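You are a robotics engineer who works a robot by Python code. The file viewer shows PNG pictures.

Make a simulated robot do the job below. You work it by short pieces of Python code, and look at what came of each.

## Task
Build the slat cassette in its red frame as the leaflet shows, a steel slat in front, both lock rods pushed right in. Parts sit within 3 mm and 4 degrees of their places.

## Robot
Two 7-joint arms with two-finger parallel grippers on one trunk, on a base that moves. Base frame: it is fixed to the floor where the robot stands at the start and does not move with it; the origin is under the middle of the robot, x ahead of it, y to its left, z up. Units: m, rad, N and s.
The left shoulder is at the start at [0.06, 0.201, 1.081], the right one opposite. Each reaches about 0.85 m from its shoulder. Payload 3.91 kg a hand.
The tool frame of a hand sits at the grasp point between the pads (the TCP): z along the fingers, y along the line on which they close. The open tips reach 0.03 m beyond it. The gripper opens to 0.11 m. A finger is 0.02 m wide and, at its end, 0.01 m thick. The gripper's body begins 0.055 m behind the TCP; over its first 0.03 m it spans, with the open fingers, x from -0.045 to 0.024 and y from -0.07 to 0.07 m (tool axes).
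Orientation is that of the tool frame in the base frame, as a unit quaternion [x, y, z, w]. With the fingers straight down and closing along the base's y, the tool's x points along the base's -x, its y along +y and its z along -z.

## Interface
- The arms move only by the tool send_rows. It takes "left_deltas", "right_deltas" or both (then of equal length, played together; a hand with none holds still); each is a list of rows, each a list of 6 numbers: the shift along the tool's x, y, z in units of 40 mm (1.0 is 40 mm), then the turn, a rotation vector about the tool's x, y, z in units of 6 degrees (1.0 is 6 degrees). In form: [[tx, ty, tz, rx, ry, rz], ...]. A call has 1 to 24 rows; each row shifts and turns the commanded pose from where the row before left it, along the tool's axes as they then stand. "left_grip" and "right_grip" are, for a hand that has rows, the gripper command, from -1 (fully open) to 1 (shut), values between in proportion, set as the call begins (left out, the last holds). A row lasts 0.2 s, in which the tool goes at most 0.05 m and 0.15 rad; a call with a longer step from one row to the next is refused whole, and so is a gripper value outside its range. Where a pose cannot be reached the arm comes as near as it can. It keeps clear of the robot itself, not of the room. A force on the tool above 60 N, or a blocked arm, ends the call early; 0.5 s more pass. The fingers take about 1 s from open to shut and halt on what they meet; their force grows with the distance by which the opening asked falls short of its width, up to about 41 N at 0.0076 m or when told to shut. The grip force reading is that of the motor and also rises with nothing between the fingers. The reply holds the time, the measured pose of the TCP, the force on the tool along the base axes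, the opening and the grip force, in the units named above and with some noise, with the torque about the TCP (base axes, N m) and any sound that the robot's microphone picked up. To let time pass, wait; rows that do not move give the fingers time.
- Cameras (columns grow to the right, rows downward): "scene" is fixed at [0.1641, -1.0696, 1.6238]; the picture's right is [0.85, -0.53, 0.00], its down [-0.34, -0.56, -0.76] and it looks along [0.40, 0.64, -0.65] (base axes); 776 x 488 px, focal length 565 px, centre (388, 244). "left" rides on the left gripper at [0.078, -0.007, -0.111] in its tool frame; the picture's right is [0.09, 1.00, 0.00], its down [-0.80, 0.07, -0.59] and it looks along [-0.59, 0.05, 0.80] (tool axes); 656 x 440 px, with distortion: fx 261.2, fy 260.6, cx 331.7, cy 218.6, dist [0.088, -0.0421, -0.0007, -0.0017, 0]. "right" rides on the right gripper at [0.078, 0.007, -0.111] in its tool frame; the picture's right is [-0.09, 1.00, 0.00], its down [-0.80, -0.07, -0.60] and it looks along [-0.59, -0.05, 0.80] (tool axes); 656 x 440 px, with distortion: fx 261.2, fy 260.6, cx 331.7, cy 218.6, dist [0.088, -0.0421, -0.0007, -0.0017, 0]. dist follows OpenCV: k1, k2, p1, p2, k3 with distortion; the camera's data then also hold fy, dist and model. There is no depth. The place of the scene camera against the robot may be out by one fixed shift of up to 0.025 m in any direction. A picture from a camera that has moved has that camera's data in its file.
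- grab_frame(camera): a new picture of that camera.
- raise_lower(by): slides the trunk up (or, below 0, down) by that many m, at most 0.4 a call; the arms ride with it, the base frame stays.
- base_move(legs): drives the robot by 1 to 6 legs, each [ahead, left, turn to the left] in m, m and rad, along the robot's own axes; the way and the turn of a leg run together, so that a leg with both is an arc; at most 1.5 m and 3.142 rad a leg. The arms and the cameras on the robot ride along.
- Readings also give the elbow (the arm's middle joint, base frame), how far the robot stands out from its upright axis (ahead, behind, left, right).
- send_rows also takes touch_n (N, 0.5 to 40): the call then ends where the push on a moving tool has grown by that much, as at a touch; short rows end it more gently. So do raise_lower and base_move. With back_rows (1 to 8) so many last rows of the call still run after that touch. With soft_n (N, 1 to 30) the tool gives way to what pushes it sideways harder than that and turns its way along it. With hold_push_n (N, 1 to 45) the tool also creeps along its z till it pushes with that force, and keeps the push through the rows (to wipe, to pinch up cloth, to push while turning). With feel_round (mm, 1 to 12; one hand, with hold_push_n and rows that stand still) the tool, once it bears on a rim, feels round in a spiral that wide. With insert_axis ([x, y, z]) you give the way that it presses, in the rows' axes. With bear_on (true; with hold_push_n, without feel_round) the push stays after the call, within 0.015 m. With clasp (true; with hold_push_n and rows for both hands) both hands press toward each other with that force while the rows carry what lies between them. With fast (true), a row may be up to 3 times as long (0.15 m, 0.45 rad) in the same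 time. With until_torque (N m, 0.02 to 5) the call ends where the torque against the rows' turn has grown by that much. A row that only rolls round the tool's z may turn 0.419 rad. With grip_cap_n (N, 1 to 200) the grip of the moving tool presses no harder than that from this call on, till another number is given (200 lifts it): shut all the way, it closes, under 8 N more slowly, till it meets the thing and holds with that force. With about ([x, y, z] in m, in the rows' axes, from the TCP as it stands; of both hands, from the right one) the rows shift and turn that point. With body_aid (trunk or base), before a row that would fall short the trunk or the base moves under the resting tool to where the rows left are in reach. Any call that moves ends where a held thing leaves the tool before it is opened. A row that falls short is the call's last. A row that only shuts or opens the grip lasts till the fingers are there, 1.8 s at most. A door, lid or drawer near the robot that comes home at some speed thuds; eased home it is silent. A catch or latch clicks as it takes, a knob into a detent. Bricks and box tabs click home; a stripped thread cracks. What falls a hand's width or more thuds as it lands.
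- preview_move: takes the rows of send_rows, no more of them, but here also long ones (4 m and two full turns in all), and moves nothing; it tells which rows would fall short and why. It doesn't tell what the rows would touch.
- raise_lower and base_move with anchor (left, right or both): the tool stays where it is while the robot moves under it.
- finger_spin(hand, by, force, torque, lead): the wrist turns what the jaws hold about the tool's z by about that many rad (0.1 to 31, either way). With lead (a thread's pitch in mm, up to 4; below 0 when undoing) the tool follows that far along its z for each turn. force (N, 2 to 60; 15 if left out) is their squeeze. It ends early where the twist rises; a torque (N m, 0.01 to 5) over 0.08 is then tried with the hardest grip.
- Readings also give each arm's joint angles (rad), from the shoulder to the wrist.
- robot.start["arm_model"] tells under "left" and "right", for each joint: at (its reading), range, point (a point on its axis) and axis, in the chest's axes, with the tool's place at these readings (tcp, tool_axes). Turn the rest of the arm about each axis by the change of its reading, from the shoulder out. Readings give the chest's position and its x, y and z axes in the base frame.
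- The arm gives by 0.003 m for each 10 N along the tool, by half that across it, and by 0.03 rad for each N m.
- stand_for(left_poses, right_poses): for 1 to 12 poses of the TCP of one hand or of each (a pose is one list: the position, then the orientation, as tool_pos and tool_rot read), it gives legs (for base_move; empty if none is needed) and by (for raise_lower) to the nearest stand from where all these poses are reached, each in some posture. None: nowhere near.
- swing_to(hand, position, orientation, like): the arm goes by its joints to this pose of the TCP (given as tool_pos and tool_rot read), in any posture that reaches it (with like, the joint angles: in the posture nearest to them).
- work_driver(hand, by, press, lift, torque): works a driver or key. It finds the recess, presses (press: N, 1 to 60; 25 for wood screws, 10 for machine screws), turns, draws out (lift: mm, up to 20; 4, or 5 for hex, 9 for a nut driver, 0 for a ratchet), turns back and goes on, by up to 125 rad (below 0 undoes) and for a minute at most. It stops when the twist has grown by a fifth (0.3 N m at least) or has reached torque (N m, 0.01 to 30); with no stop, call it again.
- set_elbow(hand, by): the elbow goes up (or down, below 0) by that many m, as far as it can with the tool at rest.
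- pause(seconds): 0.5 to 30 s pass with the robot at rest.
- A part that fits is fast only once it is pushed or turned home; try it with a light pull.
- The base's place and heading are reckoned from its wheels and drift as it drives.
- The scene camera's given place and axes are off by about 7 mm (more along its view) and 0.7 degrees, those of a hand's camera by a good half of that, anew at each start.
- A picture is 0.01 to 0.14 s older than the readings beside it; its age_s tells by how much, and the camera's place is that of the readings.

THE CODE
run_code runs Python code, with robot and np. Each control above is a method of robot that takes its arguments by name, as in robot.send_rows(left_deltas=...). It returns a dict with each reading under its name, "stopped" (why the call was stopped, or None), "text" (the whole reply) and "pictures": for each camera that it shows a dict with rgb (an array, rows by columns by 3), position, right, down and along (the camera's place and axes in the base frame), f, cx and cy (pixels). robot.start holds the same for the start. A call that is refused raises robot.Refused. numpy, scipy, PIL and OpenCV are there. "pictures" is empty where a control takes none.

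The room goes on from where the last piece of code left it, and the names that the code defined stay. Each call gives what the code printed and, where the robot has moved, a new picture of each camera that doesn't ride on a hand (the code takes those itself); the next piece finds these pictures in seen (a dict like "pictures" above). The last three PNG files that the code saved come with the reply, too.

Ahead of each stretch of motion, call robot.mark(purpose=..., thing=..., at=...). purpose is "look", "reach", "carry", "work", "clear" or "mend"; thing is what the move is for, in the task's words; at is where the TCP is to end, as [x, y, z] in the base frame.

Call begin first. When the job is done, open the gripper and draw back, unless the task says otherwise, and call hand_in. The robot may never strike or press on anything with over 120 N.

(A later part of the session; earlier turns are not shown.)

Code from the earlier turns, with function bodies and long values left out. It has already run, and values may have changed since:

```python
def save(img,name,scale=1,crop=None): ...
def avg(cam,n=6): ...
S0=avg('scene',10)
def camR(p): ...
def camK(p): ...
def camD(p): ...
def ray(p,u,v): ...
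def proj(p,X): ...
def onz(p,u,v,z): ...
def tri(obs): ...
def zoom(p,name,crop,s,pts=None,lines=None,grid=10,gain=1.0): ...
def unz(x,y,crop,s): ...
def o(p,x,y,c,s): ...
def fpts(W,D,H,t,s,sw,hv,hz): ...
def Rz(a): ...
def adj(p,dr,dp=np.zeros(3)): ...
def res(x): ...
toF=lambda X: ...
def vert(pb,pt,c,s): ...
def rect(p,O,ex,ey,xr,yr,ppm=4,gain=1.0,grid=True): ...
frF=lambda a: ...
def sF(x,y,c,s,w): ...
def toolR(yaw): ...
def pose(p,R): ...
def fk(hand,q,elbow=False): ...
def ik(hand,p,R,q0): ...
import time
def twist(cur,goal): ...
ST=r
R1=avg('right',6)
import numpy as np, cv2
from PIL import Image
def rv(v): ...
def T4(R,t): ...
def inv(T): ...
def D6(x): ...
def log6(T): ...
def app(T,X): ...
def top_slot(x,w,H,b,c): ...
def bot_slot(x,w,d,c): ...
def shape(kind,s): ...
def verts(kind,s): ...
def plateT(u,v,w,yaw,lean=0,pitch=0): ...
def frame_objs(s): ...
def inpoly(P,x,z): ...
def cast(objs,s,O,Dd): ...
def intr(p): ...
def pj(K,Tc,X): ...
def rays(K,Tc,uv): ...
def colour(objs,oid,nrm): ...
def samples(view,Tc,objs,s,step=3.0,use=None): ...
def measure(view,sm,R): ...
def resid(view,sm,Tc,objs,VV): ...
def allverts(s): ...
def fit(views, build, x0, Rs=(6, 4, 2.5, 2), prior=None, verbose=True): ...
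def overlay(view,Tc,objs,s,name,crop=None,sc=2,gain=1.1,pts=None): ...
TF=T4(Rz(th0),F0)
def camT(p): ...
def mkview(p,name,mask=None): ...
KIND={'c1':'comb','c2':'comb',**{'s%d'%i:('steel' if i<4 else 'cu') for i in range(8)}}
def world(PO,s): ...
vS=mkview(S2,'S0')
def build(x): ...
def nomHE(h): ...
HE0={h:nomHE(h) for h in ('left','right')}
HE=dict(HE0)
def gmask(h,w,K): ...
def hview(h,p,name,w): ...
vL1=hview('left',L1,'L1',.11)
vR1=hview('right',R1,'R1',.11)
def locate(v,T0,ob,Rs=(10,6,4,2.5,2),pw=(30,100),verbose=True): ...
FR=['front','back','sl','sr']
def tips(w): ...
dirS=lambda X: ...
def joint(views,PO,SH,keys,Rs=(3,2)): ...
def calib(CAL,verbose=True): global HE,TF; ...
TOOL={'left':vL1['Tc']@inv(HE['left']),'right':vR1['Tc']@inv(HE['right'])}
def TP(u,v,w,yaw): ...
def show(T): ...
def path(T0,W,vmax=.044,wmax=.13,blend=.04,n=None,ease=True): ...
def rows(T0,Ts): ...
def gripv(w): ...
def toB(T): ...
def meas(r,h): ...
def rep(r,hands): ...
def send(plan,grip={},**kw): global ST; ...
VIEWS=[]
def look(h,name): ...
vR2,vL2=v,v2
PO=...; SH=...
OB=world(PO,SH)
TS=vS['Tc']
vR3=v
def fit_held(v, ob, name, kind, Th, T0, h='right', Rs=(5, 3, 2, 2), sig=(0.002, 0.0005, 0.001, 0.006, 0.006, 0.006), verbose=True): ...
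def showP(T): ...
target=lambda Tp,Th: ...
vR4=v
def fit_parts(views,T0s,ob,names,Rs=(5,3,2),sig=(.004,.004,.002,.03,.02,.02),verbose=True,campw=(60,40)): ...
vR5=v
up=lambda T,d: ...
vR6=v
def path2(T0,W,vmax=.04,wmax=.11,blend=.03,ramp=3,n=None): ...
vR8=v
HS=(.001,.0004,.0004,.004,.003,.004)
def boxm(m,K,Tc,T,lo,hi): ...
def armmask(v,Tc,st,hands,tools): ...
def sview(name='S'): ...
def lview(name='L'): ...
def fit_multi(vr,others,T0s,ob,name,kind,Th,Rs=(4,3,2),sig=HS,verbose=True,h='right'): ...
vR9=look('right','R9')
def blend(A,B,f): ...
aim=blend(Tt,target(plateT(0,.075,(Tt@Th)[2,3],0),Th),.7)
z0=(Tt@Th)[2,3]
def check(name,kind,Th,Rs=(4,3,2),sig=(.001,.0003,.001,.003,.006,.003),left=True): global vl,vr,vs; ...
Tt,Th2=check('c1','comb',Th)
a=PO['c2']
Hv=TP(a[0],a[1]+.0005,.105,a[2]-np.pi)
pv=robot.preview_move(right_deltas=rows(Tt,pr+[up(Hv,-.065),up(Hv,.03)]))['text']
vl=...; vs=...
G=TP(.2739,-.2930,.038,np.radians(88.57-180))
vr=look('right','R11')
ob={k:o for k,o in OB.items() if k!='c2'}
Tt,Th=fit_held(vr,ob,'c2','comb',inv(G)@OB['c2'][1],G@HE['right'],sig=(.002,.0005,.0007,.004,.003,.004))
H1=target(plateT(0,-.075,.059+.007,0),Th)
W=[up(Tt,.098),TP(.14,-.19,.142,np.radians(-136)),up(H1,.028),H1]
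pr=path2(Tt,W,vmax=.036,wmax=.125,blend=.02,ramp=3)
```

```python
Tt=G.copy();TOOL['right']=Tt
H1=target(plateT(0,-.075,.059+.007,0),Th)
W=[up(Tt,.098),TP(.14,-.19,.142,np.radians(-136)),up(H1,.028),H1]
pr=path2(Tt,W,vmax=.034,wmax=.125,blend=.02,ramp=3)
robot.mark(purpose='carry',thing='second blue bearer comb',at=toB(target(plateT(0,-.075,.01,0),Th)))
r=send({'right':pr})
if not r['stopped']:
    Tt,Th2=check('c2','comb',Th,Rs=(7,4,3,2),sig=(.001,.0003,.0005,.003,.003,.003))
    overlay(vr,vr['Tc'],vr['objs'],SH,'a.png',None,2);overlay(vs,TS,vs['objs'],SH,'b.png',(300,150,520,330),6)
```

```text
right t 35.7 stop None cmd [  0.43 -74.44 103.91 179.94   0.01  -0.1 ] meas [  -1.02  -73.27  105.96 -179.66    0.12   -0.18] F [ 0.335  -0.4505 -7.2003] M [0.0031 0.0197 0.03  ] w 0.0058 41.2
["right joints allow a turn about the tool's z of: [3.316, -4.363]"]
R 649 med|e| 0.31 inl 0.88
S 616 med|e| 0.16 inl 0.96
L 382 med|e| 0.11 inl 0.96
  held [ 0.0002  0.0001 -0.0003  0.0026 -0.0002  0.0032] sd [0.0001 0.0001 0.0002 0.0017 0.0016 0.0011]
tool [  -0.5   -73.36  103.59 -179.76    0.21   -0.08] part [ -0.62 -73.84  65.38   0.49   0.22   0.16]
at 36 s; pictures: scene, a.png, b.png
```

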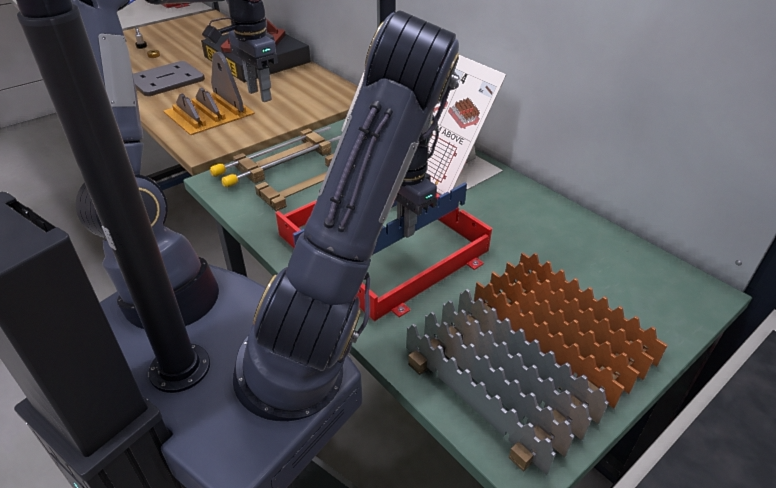

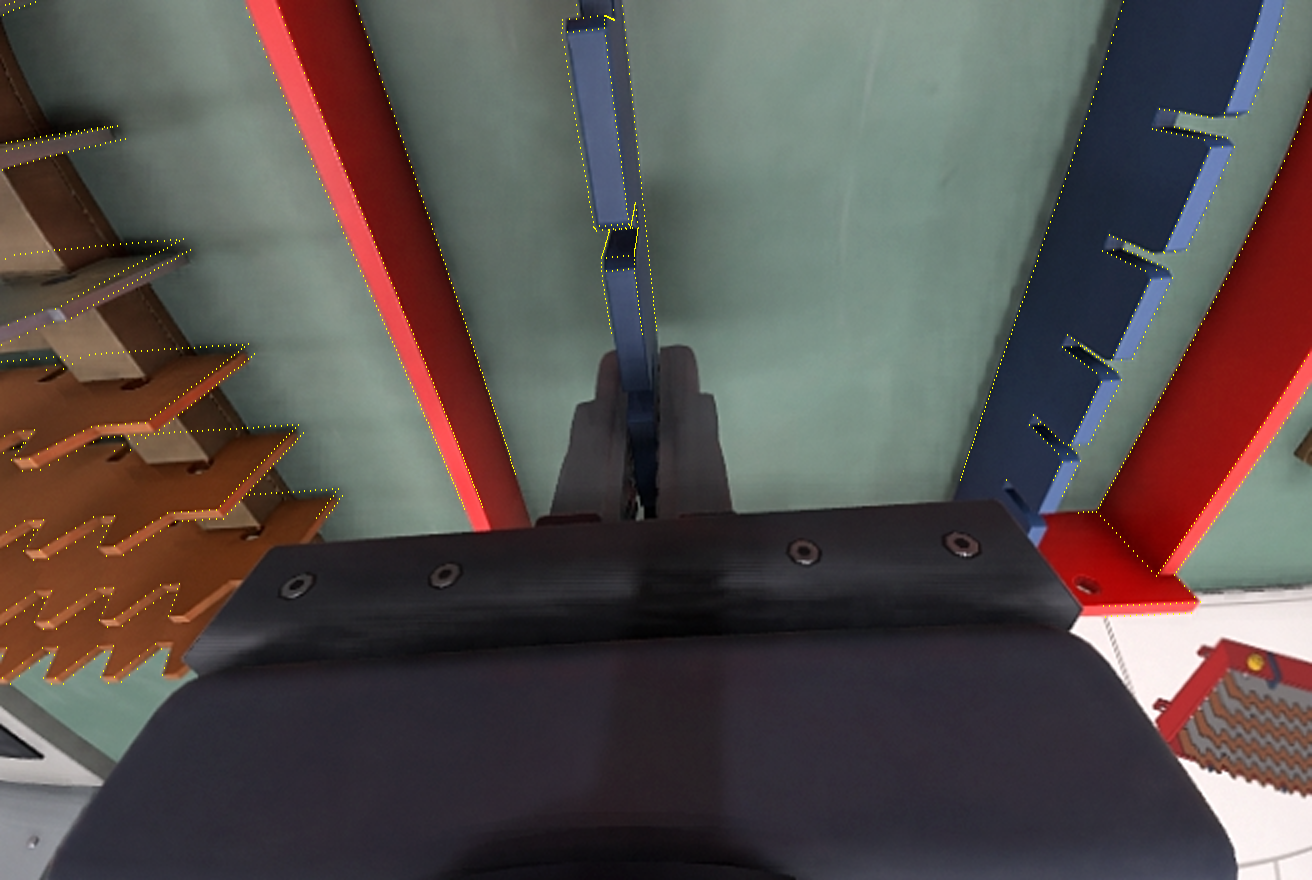

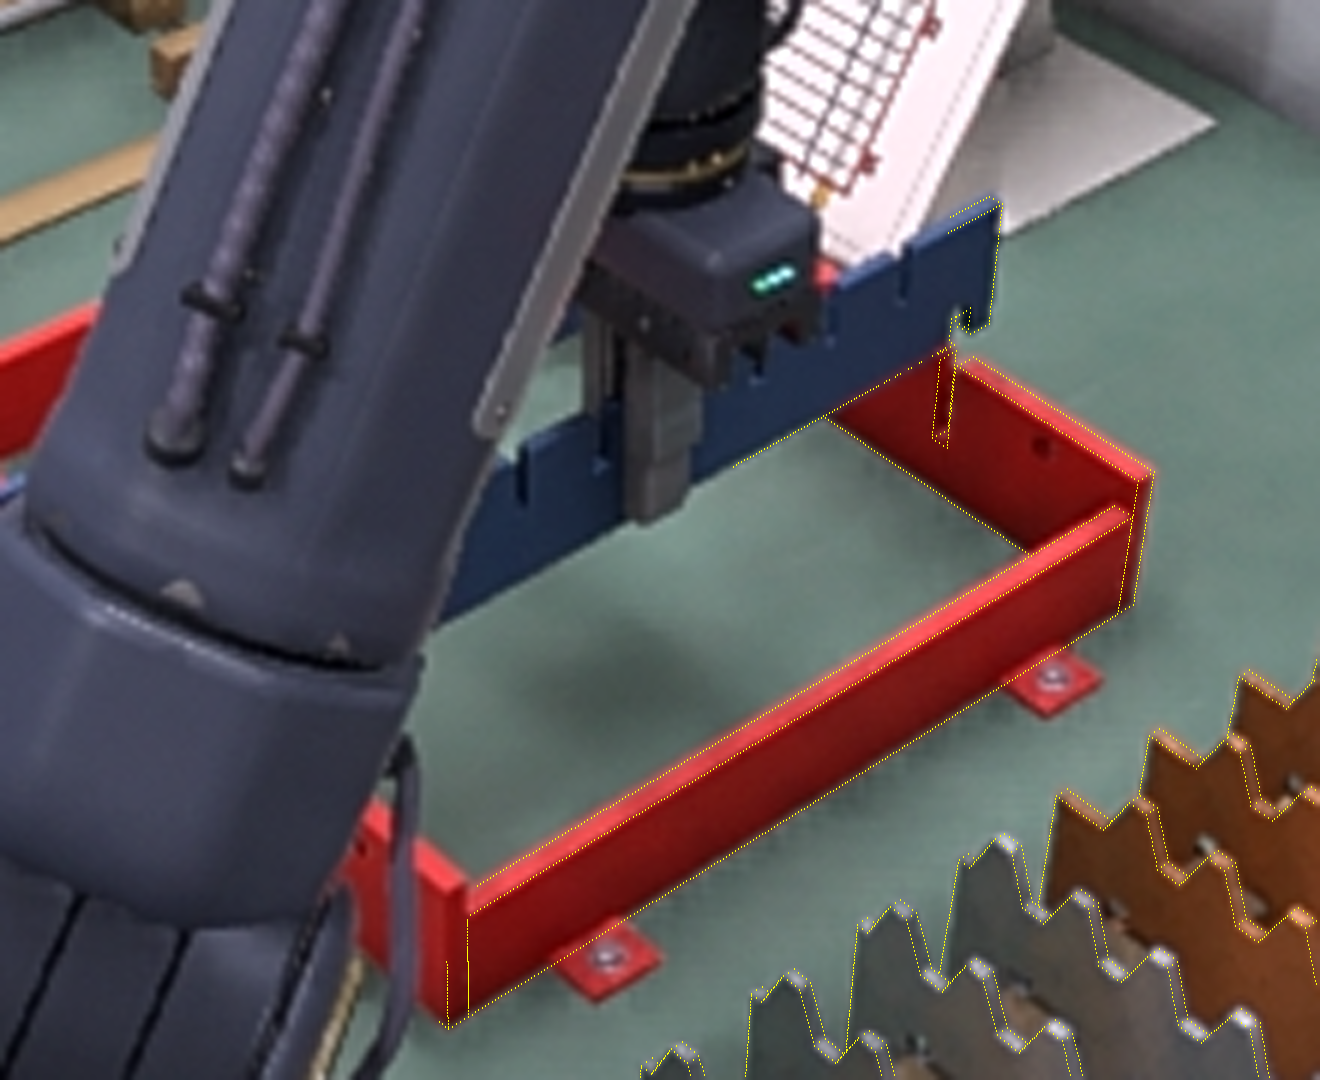

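```python
Th=Th2;TOOL['right']=Tt;z0=(Tt@Th)[2,3]
aim=blend(Tt,target(plateT(0,-.075,z0,0),Th),.75)
pr=[up(aim,z-z0) for z in (.062,.057,.052,.047,.042,.037,.032,.027,.022,.018,.014,.011,.009,.007,.005,.003)]
r=send({'right':pr},touch_n=10)
Tt,Th2=check('c2','comb',Th,Rs=(5,3,2))
overlay(vs,TS,vs['objs'],SH,'b.png',(300,150,520,330),6)
```

```text
right t 39.4 stop stopped in row 16 (right hand): the force on the tool changed by as much as was asked; the commanded pose now lies on the row's line, as far along as the tool got cmd [ -0.33 -75.35  49.76 179.89  -0.12  -0.27] meas [ -0.33 -75.35  49.76 179.89  -0.12  -0.27] F [-0.5896  0.1018 -7.0001] M [0.0469 0.1037 0.1801] w 0.0058 41.1
["right joints allow a turn about the tool's z of: [3.316, -4.363]", "stopped in row 16 (right hand): the force on the tool changed by as much as was asked; the commanded pose now lies on the row's line, as far along as the tool got"]
R 352 med|e| 0.35 inl 0.74
S 603 med|e| 0.17 inl 0.96
L 396 med|e| 0.12 inl 0.98
  held [ 0.0001  0.0001 -0.0001  0.0016 -0.0006  0.0015] sd [0.0001 0.0001 0.0002 0.0016 0.002  0.0014]
tool [  0.65 -74.78  47.38 179.74   0.04  -0.19] part [  0.46 -75.25   9.05   0.07   0.08   0.14]
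at 39 s; pictures: scene, b.png
```

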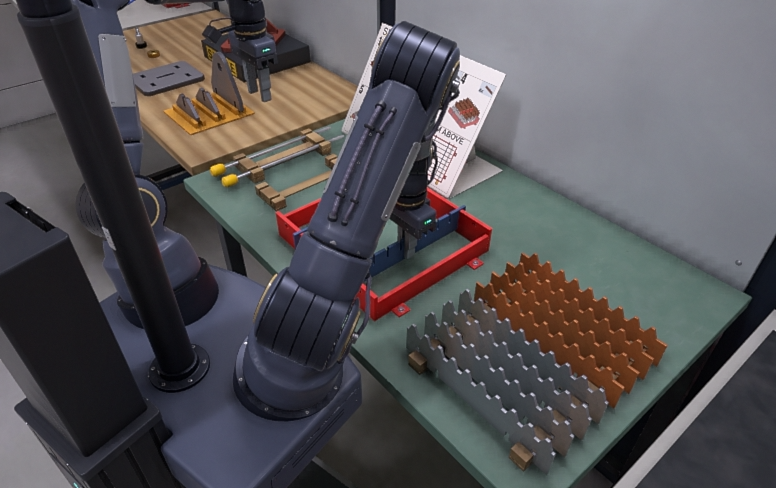

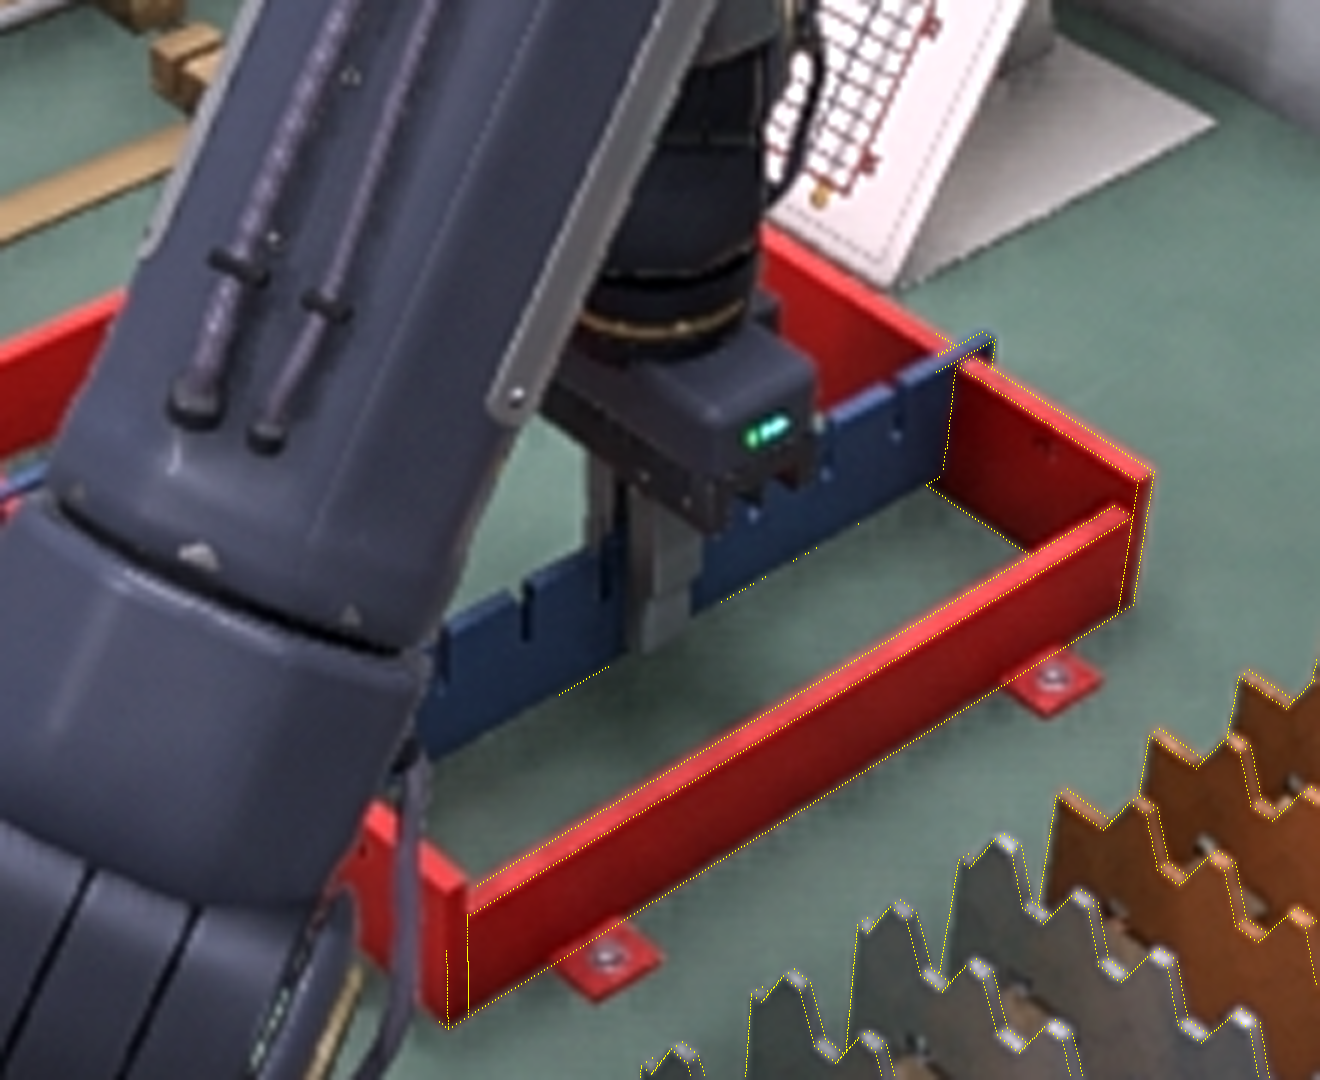

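```python
TOOL['right']=Tt;OB['c2']=('comb',plateT(.0003,-.0752,.0092,0))
VR=[v for v in VIEWS if v['hand']=='right' and 'Tc' in v];print([v['name'] for v in VR])
vh=VR[-2]
SL=['s%d'%i for i in range(8)]
vv=[vS,vL1,vR1,vR2,vR3,vR4,vh,[v for v in VR if v['name']=='R10'][0],[v for v in VR if v['name']=='R11'][0]]
for v in vv: v['use']=FR+SL
POs={k:PO[k] for k in SL};SH['ut']=4.3
t0=time.time();POs,SH=joint(vv,POs,SH,['H','Hs','sL','sH','sT','st','ut','stw','sbw','sp','snd','snw','t'],Rs=(3,2,2));print(time.time()-t0)
for k,a in POs.items(): print(k,a)
overlay(vh,vh['Tc'],vh['objs'],SH,'a.png',(0,40,200,350),5)
a=vh['rgb'][300:420,560:656];b=R1['rgb'][290:440,556:656]
Image.fromarray(np.hstack([cv2.resize(a[::-1,::-1],(768,960),interpolation=cv2.INTER_CUBIC),cv2.resize(b[::-1,::-1],(640,960),interpolation=cv2.INTER_CUBIC)])).save('b.png')
zoom(S0,'c.png',(345,60,500,190),9,grid=0)
```

```text
['R2', 'R3', 'R4', 'R5', 'R6', 'R8', 'R9', 'R', 'R10', 'R11', 'R', 'R']
S0 725 med|e| 0.23 inl 0.95
L1 495 med|e| 0.24 inl 0.90
R1 524 med|e| 0.17 inl 0.87
R2 251 med|e| 0.10 inl 0.93
R3 164 med|e| 0.10 inl 0.96
R4 275 med|e| 0.08 inl 0.97
R 386 med|e| 0.13 inl 0.92
R10 237 med|e| 0.09 inl 0.96
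R11 89 med|e| 0.13 inl 0.96
{'H': (np.float64(59.53), np.float64(0.11)), 'Hs': (np.float64(44.09), np.float64(0.07)), 'sL': (np.float64(300.0), np.float64(0.27)), 'sH': (np.float64(55.29), np.float64(0.31)), 'sT': (np.float64(72.24), np.float64(0.32)), 'st': (np.float64(4.14), np.float64(0.09)), 'ut': (np.float64(3.97), np.float64(0.04)), 'stw': (np.float64(6.41), np.float64(0.12)), 'sbw': (np.float64(21.77), np.float64(0.1)), 'sp': (np.float64(30.02), np.float64(0.03)), 'snd': (np.float64(12.51), np.float64(2.37)), 'snw': (np.float64(7.56), np.float64(0.21)), 't': (np.float64(7.7), np.float64(0.04))}
33.34420442581177
s0 [-0.1521 -0.4001  1.5707  0.0006  0.0029]
s1 [-0.1107 -0.4001  1.5698  0.0099  0.0029]
s2 [-0.0682 -0.4002  1.5703  0.0026  0.0029]
s3 [-0.0308 -0.4004  1.5697  0.0771  0.0029]
s4 [ 0.0154 -0.4003  1.5701  0.0088  0.0029]
s5 [ 0.057  -0.4002  1.5709  0.0137  0.0029]
s6 [ 0.0995 -0.4002  1.5701  0.0044  0.0029]
s7 [ 0.1419 -0.4002  1.5698 -0.0008  0.0029]
at 39 s; pictures: a.png, b.png, c.png
```

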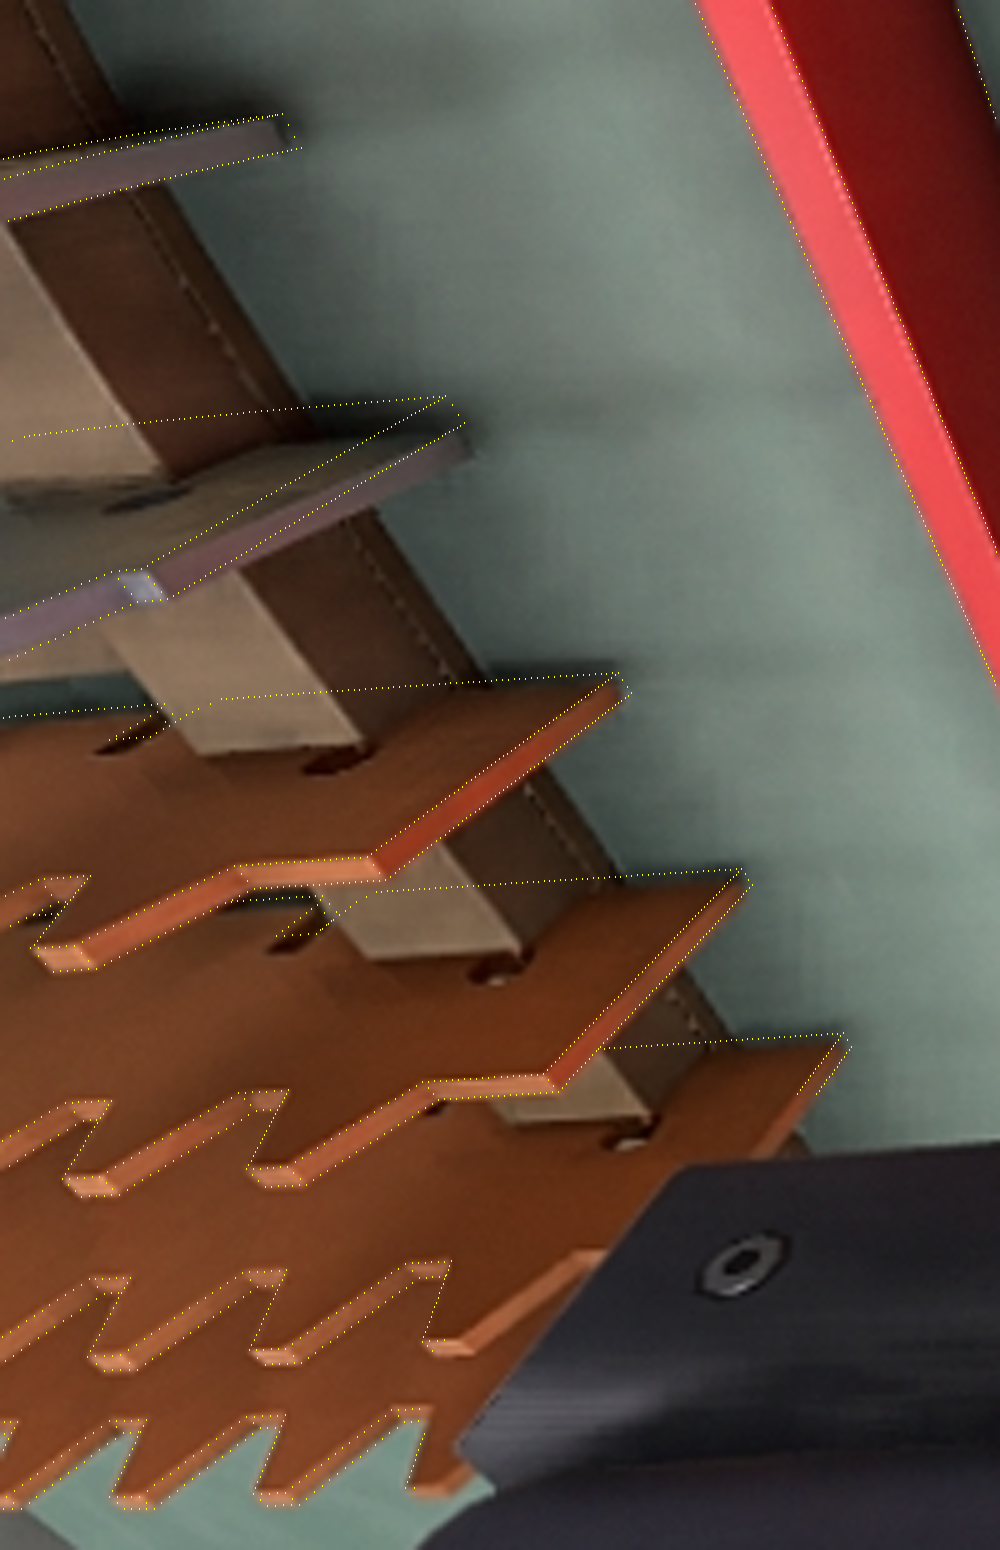

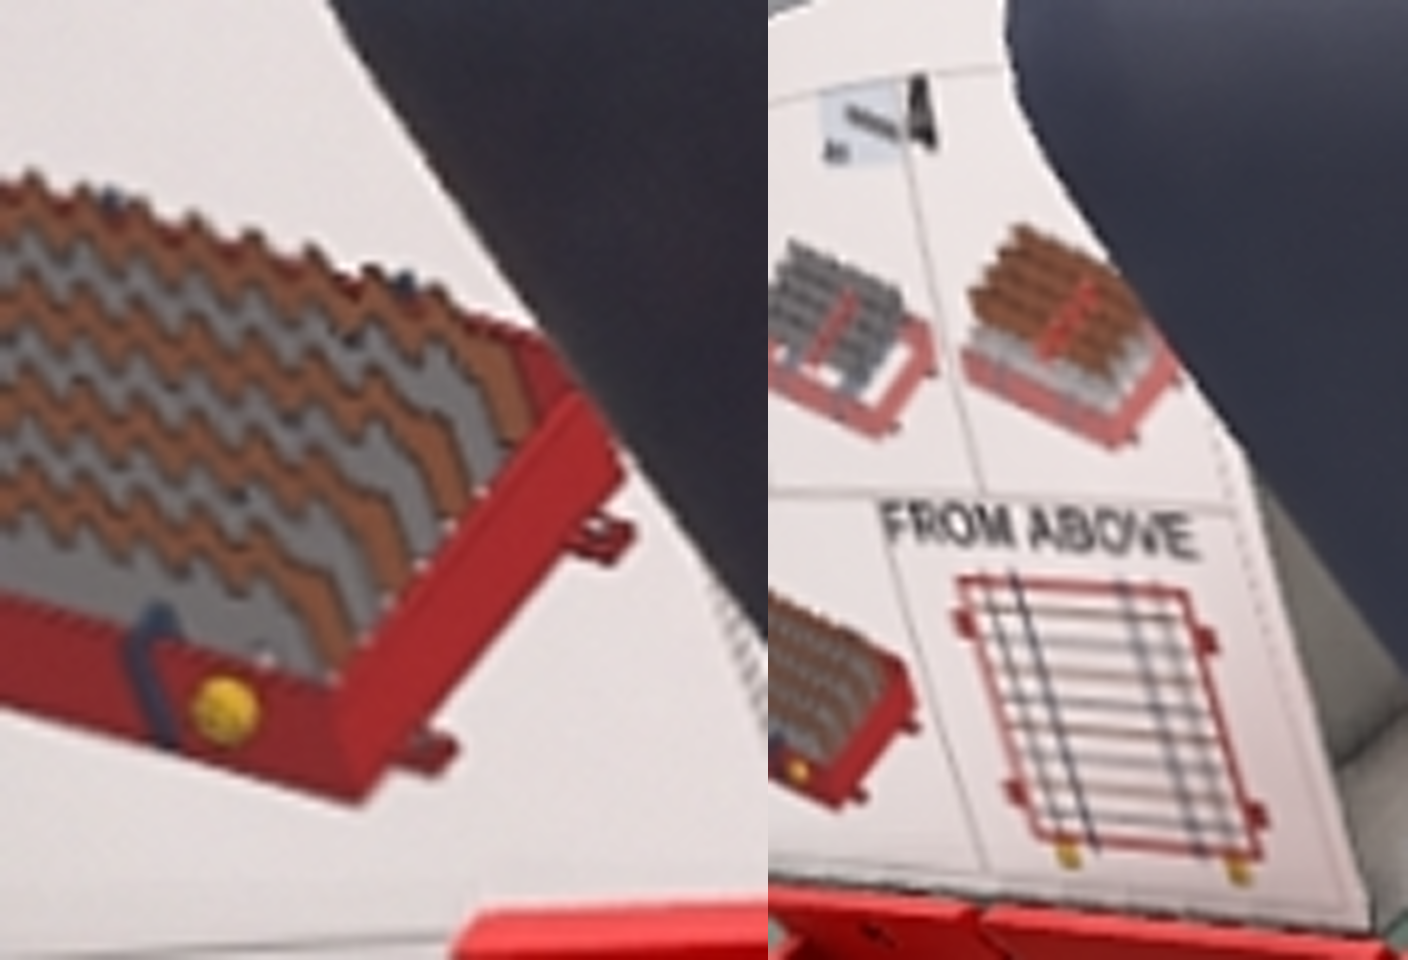

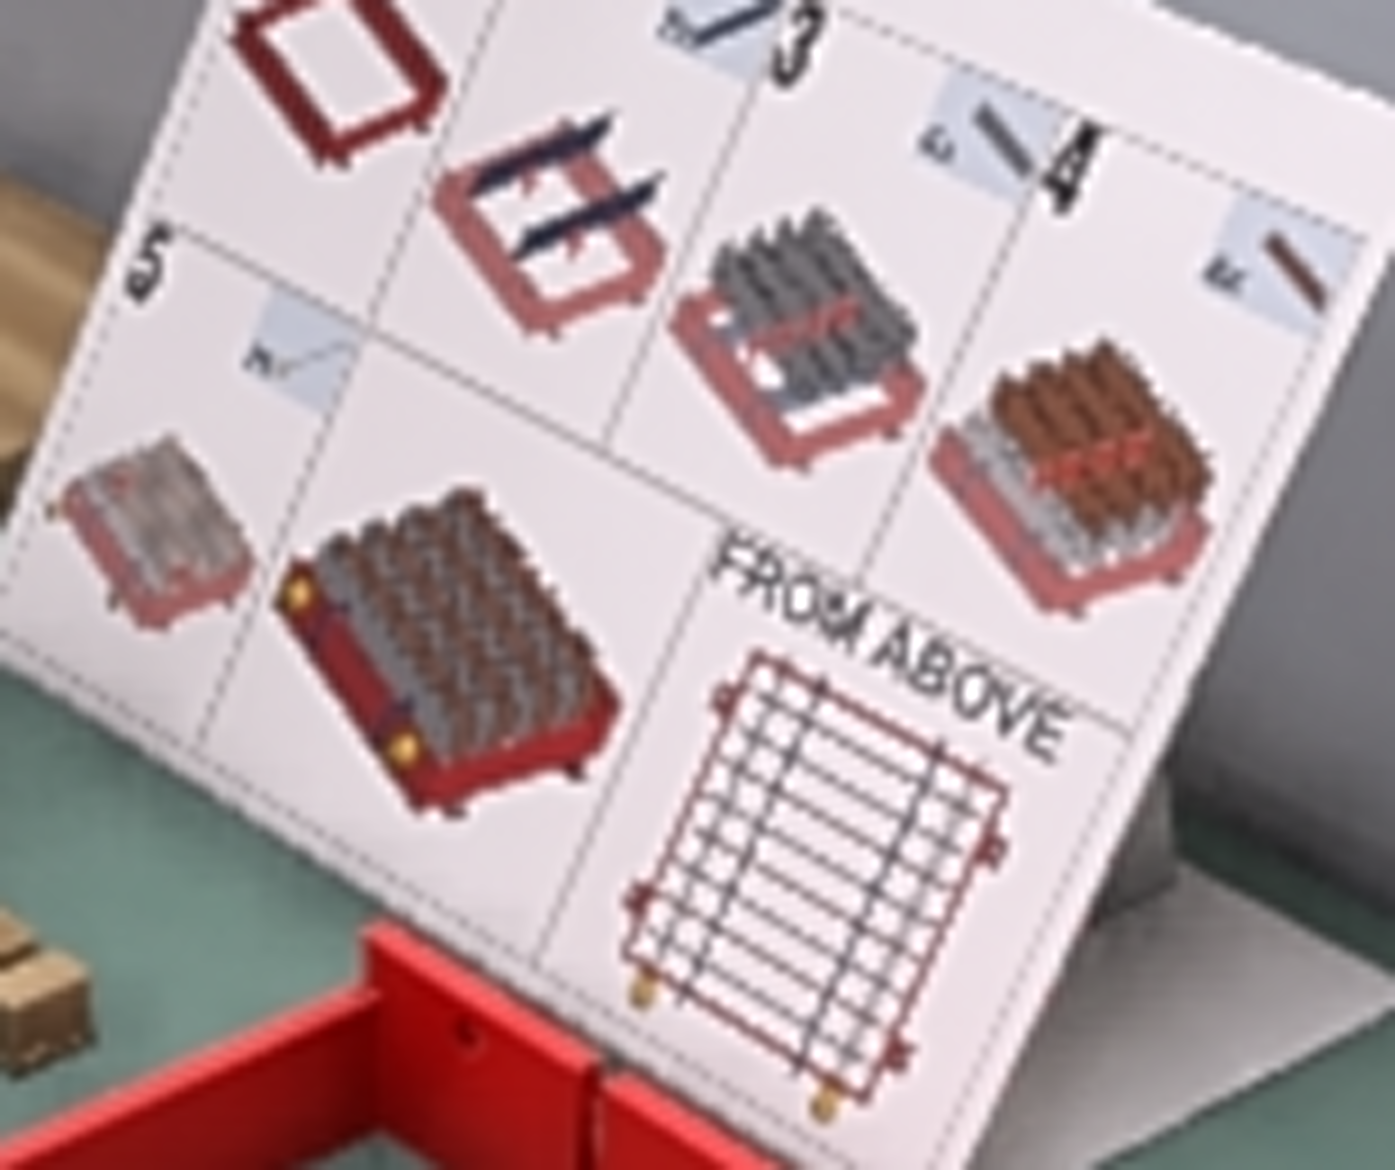

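```python
SH.update(sH=52.2,sT=69.2,st=4.,ut=4.,sL=300.,sp=30.,t=7.9,cH=50.4,ct=6.05)
POs={'s%d'%i:[-.1522+.042*i,-.4002,np.pi/2,0,.006] for i in range(8)}
POs,SH=joint(vv,POs,SH,['sH','sT','stw','sbw','snd','snw','snc'],Rs=(2.5,2))
for k,a in POs.items(): print(k,a);OB[k]=(KIND[k],plateT(a[0],a[1],a[4],a[2],a[3]))
for v in vv: v['use']=None
CAL=[vL1,vR1,vR2,vL2,vR4,vR8,vR9,vh,VR[-1],vR3,vR5,vR6,vv[7]];calib(CAL)
overlay(vh,vh['Tc'],vh['objs'],SH,'a.png',(0,40,200,350),4)
```

```text
S0 730 med|e| 0.24 inl 0.94
L1 475 med|e| 0.20 inl 0.93
R1 516 med|e| 0.14 inl 0.87
R2 255 med|e| 0.12 inl 0.96
R3 159 med|e| 0.13 inl 0.98
R4 276 med|e| 0.13 inl 0.97
R 372 med|e| 0.15 inl 0.94
R10 240 med|e| 0.08 inl 0.97
R11 109 med|e| 0.09 inl 0.98
{'sH': (np.float64(53.19), np.float64(0.2)), 'sT': (np.float64(70.21), np.float64(0.21)), 'stw': (np.float64(6.43), np.float64(0.12)), 'sbw': (np.float64(21.85), np.float64(0.09)), 'snd': (np.float64(15.14), np.float64(0.19)), 'snw': (np.float64(6.97), np.float64(0.13)), 'snc': (np.float64(1.42), np.float64(0.18))}
s0 [-0.1519 -0.4     1.571  -0.0013  0.0051]
s1 [-0.1108 -0.4     1.5702  0.0127  0.0051]
s2 [-0.0678 -0.4     1.571  -0.0026  0.0051]
s3 [-0.0259 -0.4001  1.5709 -0.001   0.0051]
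s4 [ 0.0156 -0.4002  1.5709  0.0055  0.0051]
s5 [ 0.0577 -0.4001  1.5718  0.0028  0.0051]
s6 [ 0.0998 -0.4002  1.5708 -0.0002  0.0051]
s7 [ 0.1418 -0.4001  1.5698  0.      0.0051]
L [-0.0009  0.0003 -0.0014 -0.0118  0.004  -0.0036] 
R [ 0.0028 -0.0018 -0.0002  0.0027  0.0062 -0.0012] sd [0.0003 0.0006 0.0008 0.0011 0.0013 0.0013] 
tip [-0.0003  0.0001] TF [ 0.6162 -0.2766  0.8468] [ 0.0008 -0.0004  0.1594]
L1 [0.0013 0.0007 0.0005 0.0026 0.0008 0.0033]
R1 [-0.0004  0.0018 -0.0002  0.0015 -0.0018  0.001 ]
R2 [ 0.001  -0.0019 -0.0001 -0.0014  0.0004 -0.    ]
L2 [ 0.0037 -0.     -0.0026 -0.005  -0.0029 -0.0023]
R4 [ 0.0006 -0.0002  0.0004 -0.0014  0.0026 -0.0008]
R8 [ 0.0002  0.0008  0.0007  0.0027  0.0026 -0.0009]
R9 [-0.0008  0.0003  0.0005  0.0009  0.0019 -0.0007]
R [ 0.0003  0.0008 -0.     -0.0004 -0.0004  0.0029]
R [ 0.0005  0.0002  0.0011 -0.0002 -0.0036  0.002 ]
R3 [ 0.0002 -0.0003 -0.0009 -0.0011  0.0001 -0.002 ]
R5 [ 0.0011 -0.0009  0.0008 -0.0027 -0.0004 -0.    ]
R6 [ 0.0006 -0.0013 -0.0002  0.0005 -0.0014  0.0019]
R10 [ 0.0007 -0.001   0.0002 -0.0019  0.0002 -0.    ]
at 39 s; pictures: a.png
```

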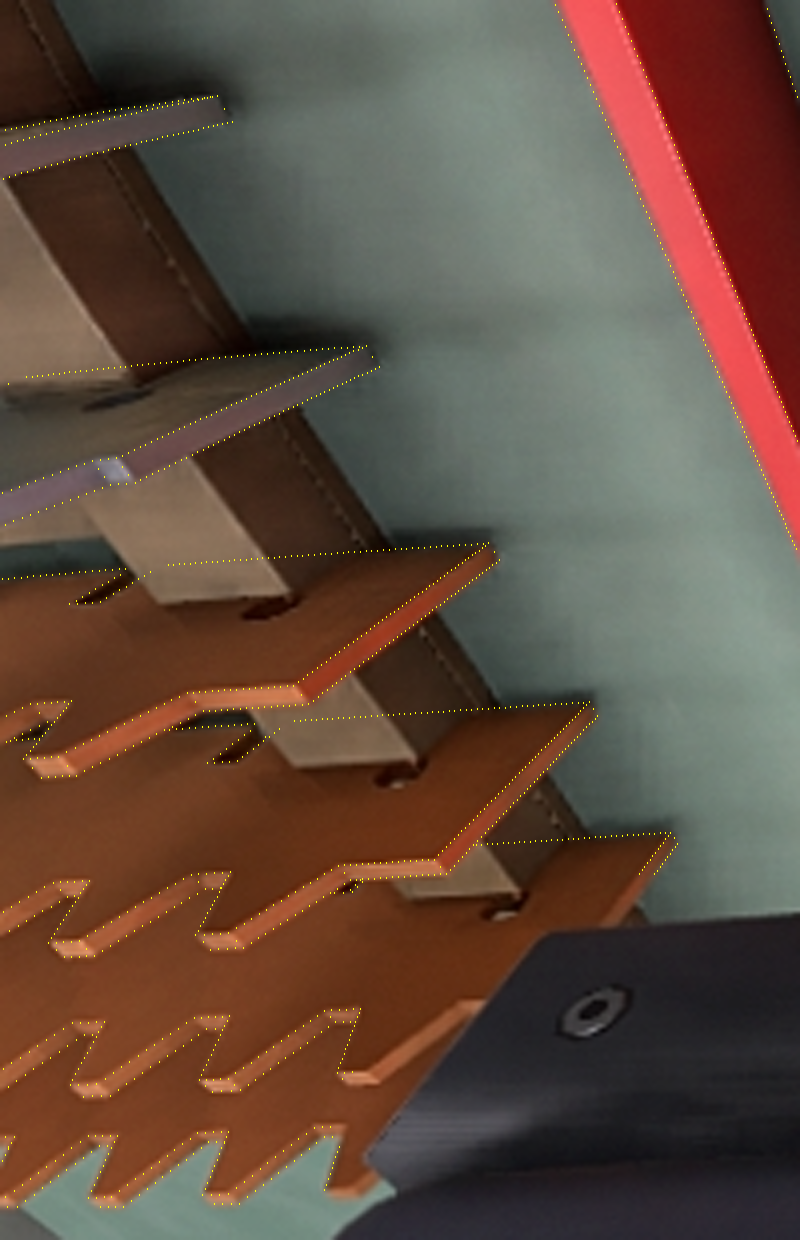

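```python
CW=(400,150)
def fused(v):
    h=v['hand'];a=inv(TF)@v['Trep']@inv(HE0[h]);b=meas(v['st'],h);return blend(a,b,.5)
def fit_multi(vr,others,T0s,ob,name,kind,Th,Rs=(4,3,2),sig=HS,verbose=True,h='right'):
    n=len(others);Tp=fused(vr)
    def build(x):
        Tc=Tp@D6(x[:6])@HE[h];o2={**ob,name:(kind,Tc@inv(HE[h])@Th@D6(x[6:12]))}
        return [(Tc,o2)]+[(T0s[i+1]@D6(x[12+6*i:18+6*i]),o2) for i in range(n)],SH
    w=np.r_[[CW[0]]*3,[CW[1]]*3,.5/np.array(sig),np.concatenate([[2000]*6 if o['name'][0]=='S' else [300]*3+[150]*3 for o in others]) if n else []]
    x,sd=fit([vr]+others,build,np.zeros(12+6*n),Rs=Rs,prior=lambda x:x*w,verbose=verbose)
    if verbose: print('  tool',x[:6]*1000,'sd',(sd[:6]*1000).round(1),'\n  held',x[6:12]*1000,'sd',(sd[6:12]*1000).round(1))
    return vr['Tc']@inv(HE[h]),Th@D6(x[6:12])
GD=.048
def reach_slat(name,lift,first=None):
    global vr
    Tt=TOOL['right'];P=OB[name][1];G=TP(P[0,3],P[1,3],P[2,3]+GD,-np.pi/2)
    W=[up(Tt,lift),up(G,.088),G]
    pr=path2(Tt,W,vmax=.046,wmax=.135,blend=.022,ramp=1)
    pv=robot.preview_move(right_deltas=rows(Tt,pr))['text'];print(len(pr),pv)
    if 'every row' not in pv: return None
    if first: return pr
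    robot.mark(purpose='clear',thing=LAST,at=toB(W[0]))
    r=send({'right':[Tt]},{'right':gripv(.02)})
    robot.mark(purpose='reach',thing=THING(name),at=toB(G))
    r=send({'right':pr});vr=look('right','Rg'+name)
    o2=fit_parts([vr],[fused(vr)@HE['right']],OB,[name],Rs=(8,5,3,2),sig=(.001,.001,.0005,.01,.003,.003),campw=CW)
    TOOL['right']=vr['Tc']@inv(HE['right']);print('tool',show(TOOL['right']),'part in tool',(inv(TOOL['right'])@o2[name][1])[:3,3]*1000);overlay(vr,vr['Tc'],o2,SH,'a.png',(0,0,656,340),2)
    return o2[name][1]
THING=lambda n:'steel slat' if KIND[n]=='steel' else 'copper slat'
LAST='second blue bearer comb'
TOOL['right']=VR[-1]['Tc']@inv(HE['right'])
pr=reach_slat('s0',.085,True)
for T in pr: print(show(T))
```

```text
17 every row is in reach
[  0.7  -74.69  69.57 179.72   0.03  -0.3 ]
[  0.66 -74.78 113.79 179.75   0.03  -0.3 ]
[  -6.67  -90.39  132.81 -175.92    0.04   -0.29]
[ -19.28 -117.27  133.53 -168.46    0.06   -0.27]
[ -31.89 -144.16  134.24 -161.      0.07   -0.24]
[ -44.5  -171.04  134.96 -153.54    0.08   -0.21]
[ -57.11 -197.92  135.68 -146.08    0.08   -0.19]
[ -69.73 -224.8   136.4  -138.62    0.08   -0.16]
[ -82.34 -251.68  137.12 -131.16    0.08   -0.13]
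[ -94.95 -278.57  137.84 -123.7     0.07   -0.1 ]
[-107.56 -305.45  138.55 -116.24    0.06   -0.08]
[-120.17 -332.33  139.27 -108.77    0.05   -0.05]
[-132.78 -359.21  139.99 -101.31    0.03   -0.03]
[-145.39 -386.1   140.71  -93.85    0.01   -0.01]
[-151.91 -399.98  119.62  -90.      0.     -0.  ]
[-151.91 -399.98   75.26  -90.     -0.      0.  ]
[-151.91 -399.98   53.08  -90.      0.      0.  ]
at 39 s; pictures: scene
```

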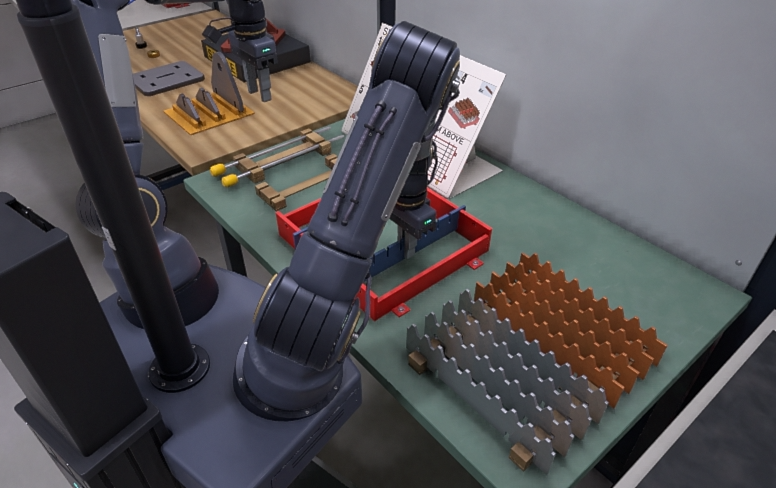

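```python
def reach_slat(name,lift):
    global vr
    Tt=TOOL['right'];P=OB[name][1];G=TP(P[0,3],P[1,3],P[2,3]+GD,-np.pi/2)
    W=[up(Tt,lift),up(G,.098),up(G,.066)]
    pr=path2(Tt,W,vmax=.046,wmax=.135,blend=.02,ramp=1)+[up(G,.042),up(G,.016),G]
    pv=robot.preview_move(right_deltas=rows(Tt,pr))['text'];print(len(pr),pv)
    if 'every row' not in pv: return None
    robot.mark(purpose='clear',thing=LAST,at=toB(W[0]))
    r=send({'right':[Tt]},{'right':gripv(.02)})
    robot.mark(purpose='reach',thing=THING(name),at=toB(G))
    r=send({'right':pr});vr=look('right','Rg'+name)
    o2=fit_parts([vr],[fused(vr)@HE['right']],OB,[name],Rs=(8,5,3,2),sig=(.001,.001,.0005,.01,.003,.003),campw=CW)
    TOOL['right']=vr['Tc']@inv(HE['right']);print('tool',show(TOOL['right']),'part in tool',(inv(TOOL['right'])@o2[name][1])[:3,3]*1000);overlay(vr,vr['Tc'],o2,SH,'a.png',(0,0,656,340),2)
    return o2[name][1]
Pp=reach_slat('s0',.085);print(ST['right_joint angles'],ST['chest position'])
```

```text
19 every row is in reach
right t 40.2 stop None cmd [  0.7  -74.69  47.39 179.72   0.03  -0.3 ] meas [  0.97 -74.57  47.39 179.81  -0.17  -0.38] F [-0.4458  0.376   0.4999] M [ 0.0249 -0.0344  0.03  ] w 0.02 0.0
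["right joints allow a turn about the tool's z of: [3.316, -4.363]"]
right t 44.6 stop None cmd [-151.91 -399.98   53.08  -90.      0.      0.  ] meas [-152.74 -398.77   55.72  -90.21   -0.02   -0.05] F [ 0.6999  1.2039 -0.3013] M [-0.0198  0.0032 -0.01  ] w 0.02 0.0
["right joints allow a turn about the tool's z of: [6.283, -1.396]"]
Rgs0 403 med|e| 0.26 inl 0.92
s0 [-152.   -399.84    4.49   89.95   -0.03   -0.  ] sd [0.2 0.3 0.3 4.3 2.8 1.6]
tool [-152.18 -400.86   54.07  -90.33   -0.09   -0.01] part in tool [-1.0289 -0.2511 49.5757]
[0.279, 0.129, -0.522, 2.403, -0.459, 0.412, -1.717] [0.1839, -0.4331, 1.0815]
at 45 s; pictures: scene, a.png
```

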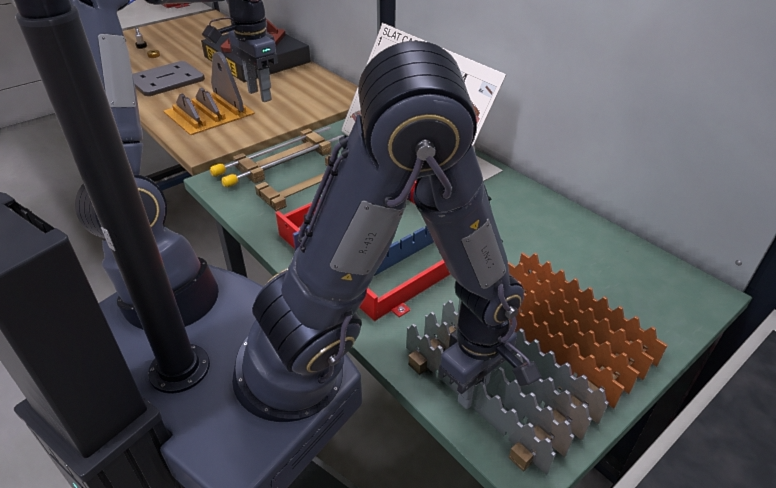

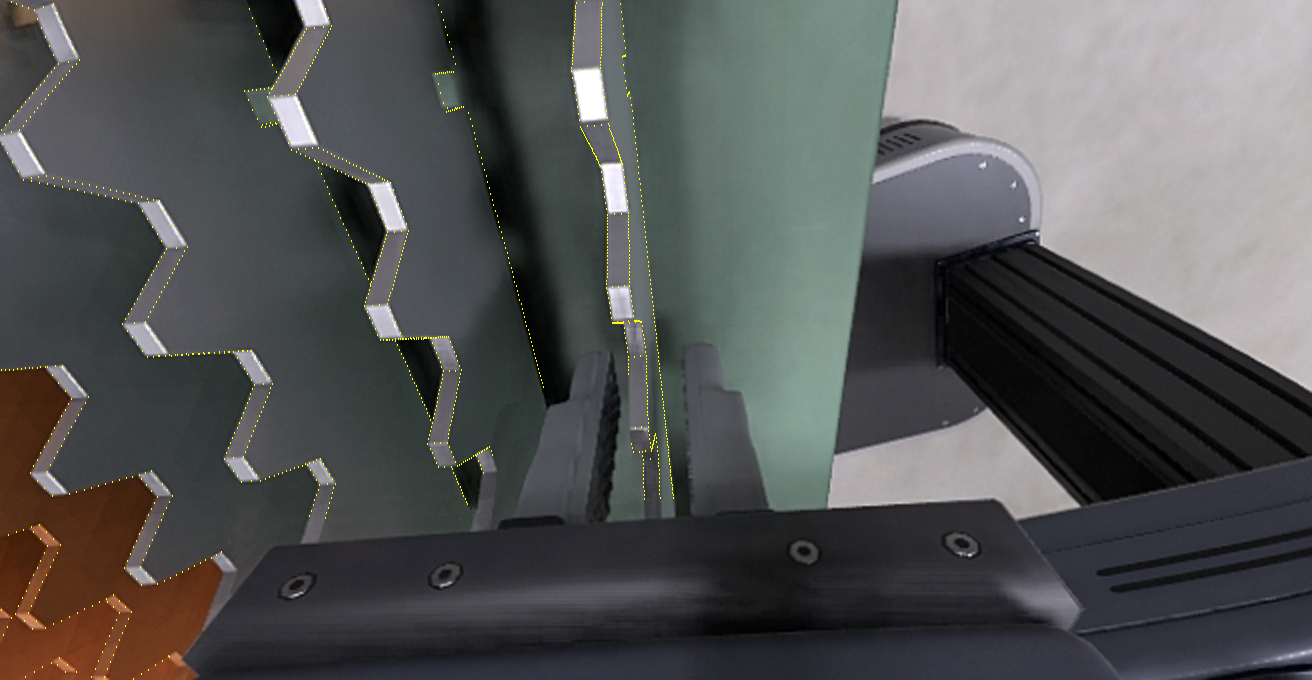

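```python
SLOT={'s0':-.119,'s1':-.051,'s2':.017,'s3':.085,'s4':-.085,'s5':-.017,'s6':.051,'s7':.119};U0=.0003
def grip_carry(name,Pp,corr=False):
    global vr,Th,Tt
    Tt=TOOL['right'];d=(inv(Tt)@Pp)[:3,3]
    if corr:
        Tn=Tt@T4(np.eye(3),[0,.8*(d[1]+.0004),0]);r=send({'right':[Tn,Tn,Tn,Tn]},{'right':1});Tt=Tn
    else: r=send({'right':[Tt]},{'right':1})
    if not(.002<r['right_gripper_width']<.0048 and r['right_grip_force']>35): print('GRIP?');return
    vr=look('right','Rh'+name);Th=inv(Tt)@Pp;Th=T4(np.diag([-1.,1,-1]),[Th[0,3],-.0004,Th[2,3]])
    Tt,Th=fit_multi(vr,[],[None],{k:o for k,o in OB.items() if k!=name},name,KIND[name],Th,Rs=(4,2.5,2),sig=(.001,.0003,.0006,.003,.005,.003));TOOL['right']=Tt;print('held',show(Tt),showP(Tt@Th))
    H1=target(plateT(SLOT[name]+U0,0,.0665,np.pi/2),Th)
    W=[up(Tt,.108),up(H1,.048),H1]
    pr=path2(Tt,W,vmax=.042,blend=.022,ramp=3)
    pv=robot.preview_move(right_deltas=rows(Tt,pr))['text'];print(len(pr),pv)
    if 'every row' not in pv: return
    robot.mark(purpose='carry',thing=THING(name),at=toB(up(H1,-.0415)))
    r=send({'right':pr})
    if r['stopped']: return
    Tt,Th=check(name,KIND[name],Th,Rs=(6,4,2.5,2),sig=(.0005,.0003,.0004,.003,.003,.003));TOOL['right']=Tt
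    overlay(vr,vr['Tc'],vr['objs'],SH,'a.png',(0,0,656,380),2);return True
grip_carry('s0',Pp)
overlay(vl,vl['Tc'],vl['objs'],SH,'b.png',(0,0,330,290),4)
```

```text
right t 45.3 stop None cmd [-152.18 -400.86   54.07  -90.33   -0.09   -0.01] meas [-152.93 -399.35   53.72  -90.05   -0.19   -0.03] F [-2.0029 -0.4883 -0.0988] M [-0.1398  0.0124  0.01  ] w 0.0038 41.1
["right joints allow a turn about the tool's z of: [6.283, -1.396]"]
Rhs0 390 med|e| 0.27 inl 0.92
  tool [ 1.2009 -0.6915  0.5187  0.2288 -0.2506  1.5444] sd [0.1 0.1 0.1 0.8 0.7 0.5] 
  held [ 0.8138 -0.1664 -0.1583  1.1984  2.0982  0.8057] sd [0.3 0.2 0.3 2.4 3.9 2.2]
held [-152.08 -401.69   53.49  -90.22   -0.15   -0.02] [-151.64 -399.87    3.76   89.82   -0.15    0.22]
17 every row is in reach
right t 49.2 stop None cmd [-119.33   -1.95  116.23  -90.05    0.07    0.12] meas [-121.01    1.32  116.98  -89.8     0.3    -0.07] F [-0.3268 -0.7627 -5.6992] M [ 0.0083 -0.0115  0.    ] w 0.0038 41.4
["right joints allow a turn about the tool's z of: [4.538, -3.316]"]
R 408 med|e| 0.32 inl 0.88
S 569 med|e| 0.26 inl 0.95
L 437 med|e| 0.23 inl 0.89
  tool [ 1.1299  0.5373  1.7621  2.9872 -8.2552  1.8696] sd [0.1 0.1 0.1 0.8 0.9 0.4] 
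  held [ 0.1586  0.0651  0.2605  0.1473 -3.2139  1.8122] sd [0.2 0.1 0.3 1.5 2.3 1. ]
tool [-121.53   -0.33  115.02  -89.92    0.43    0.36] part [-120.66    1.98   65.56   90.23    0.43   -0.35]
at 49 s; pictures: scene, a.png, b.png
```

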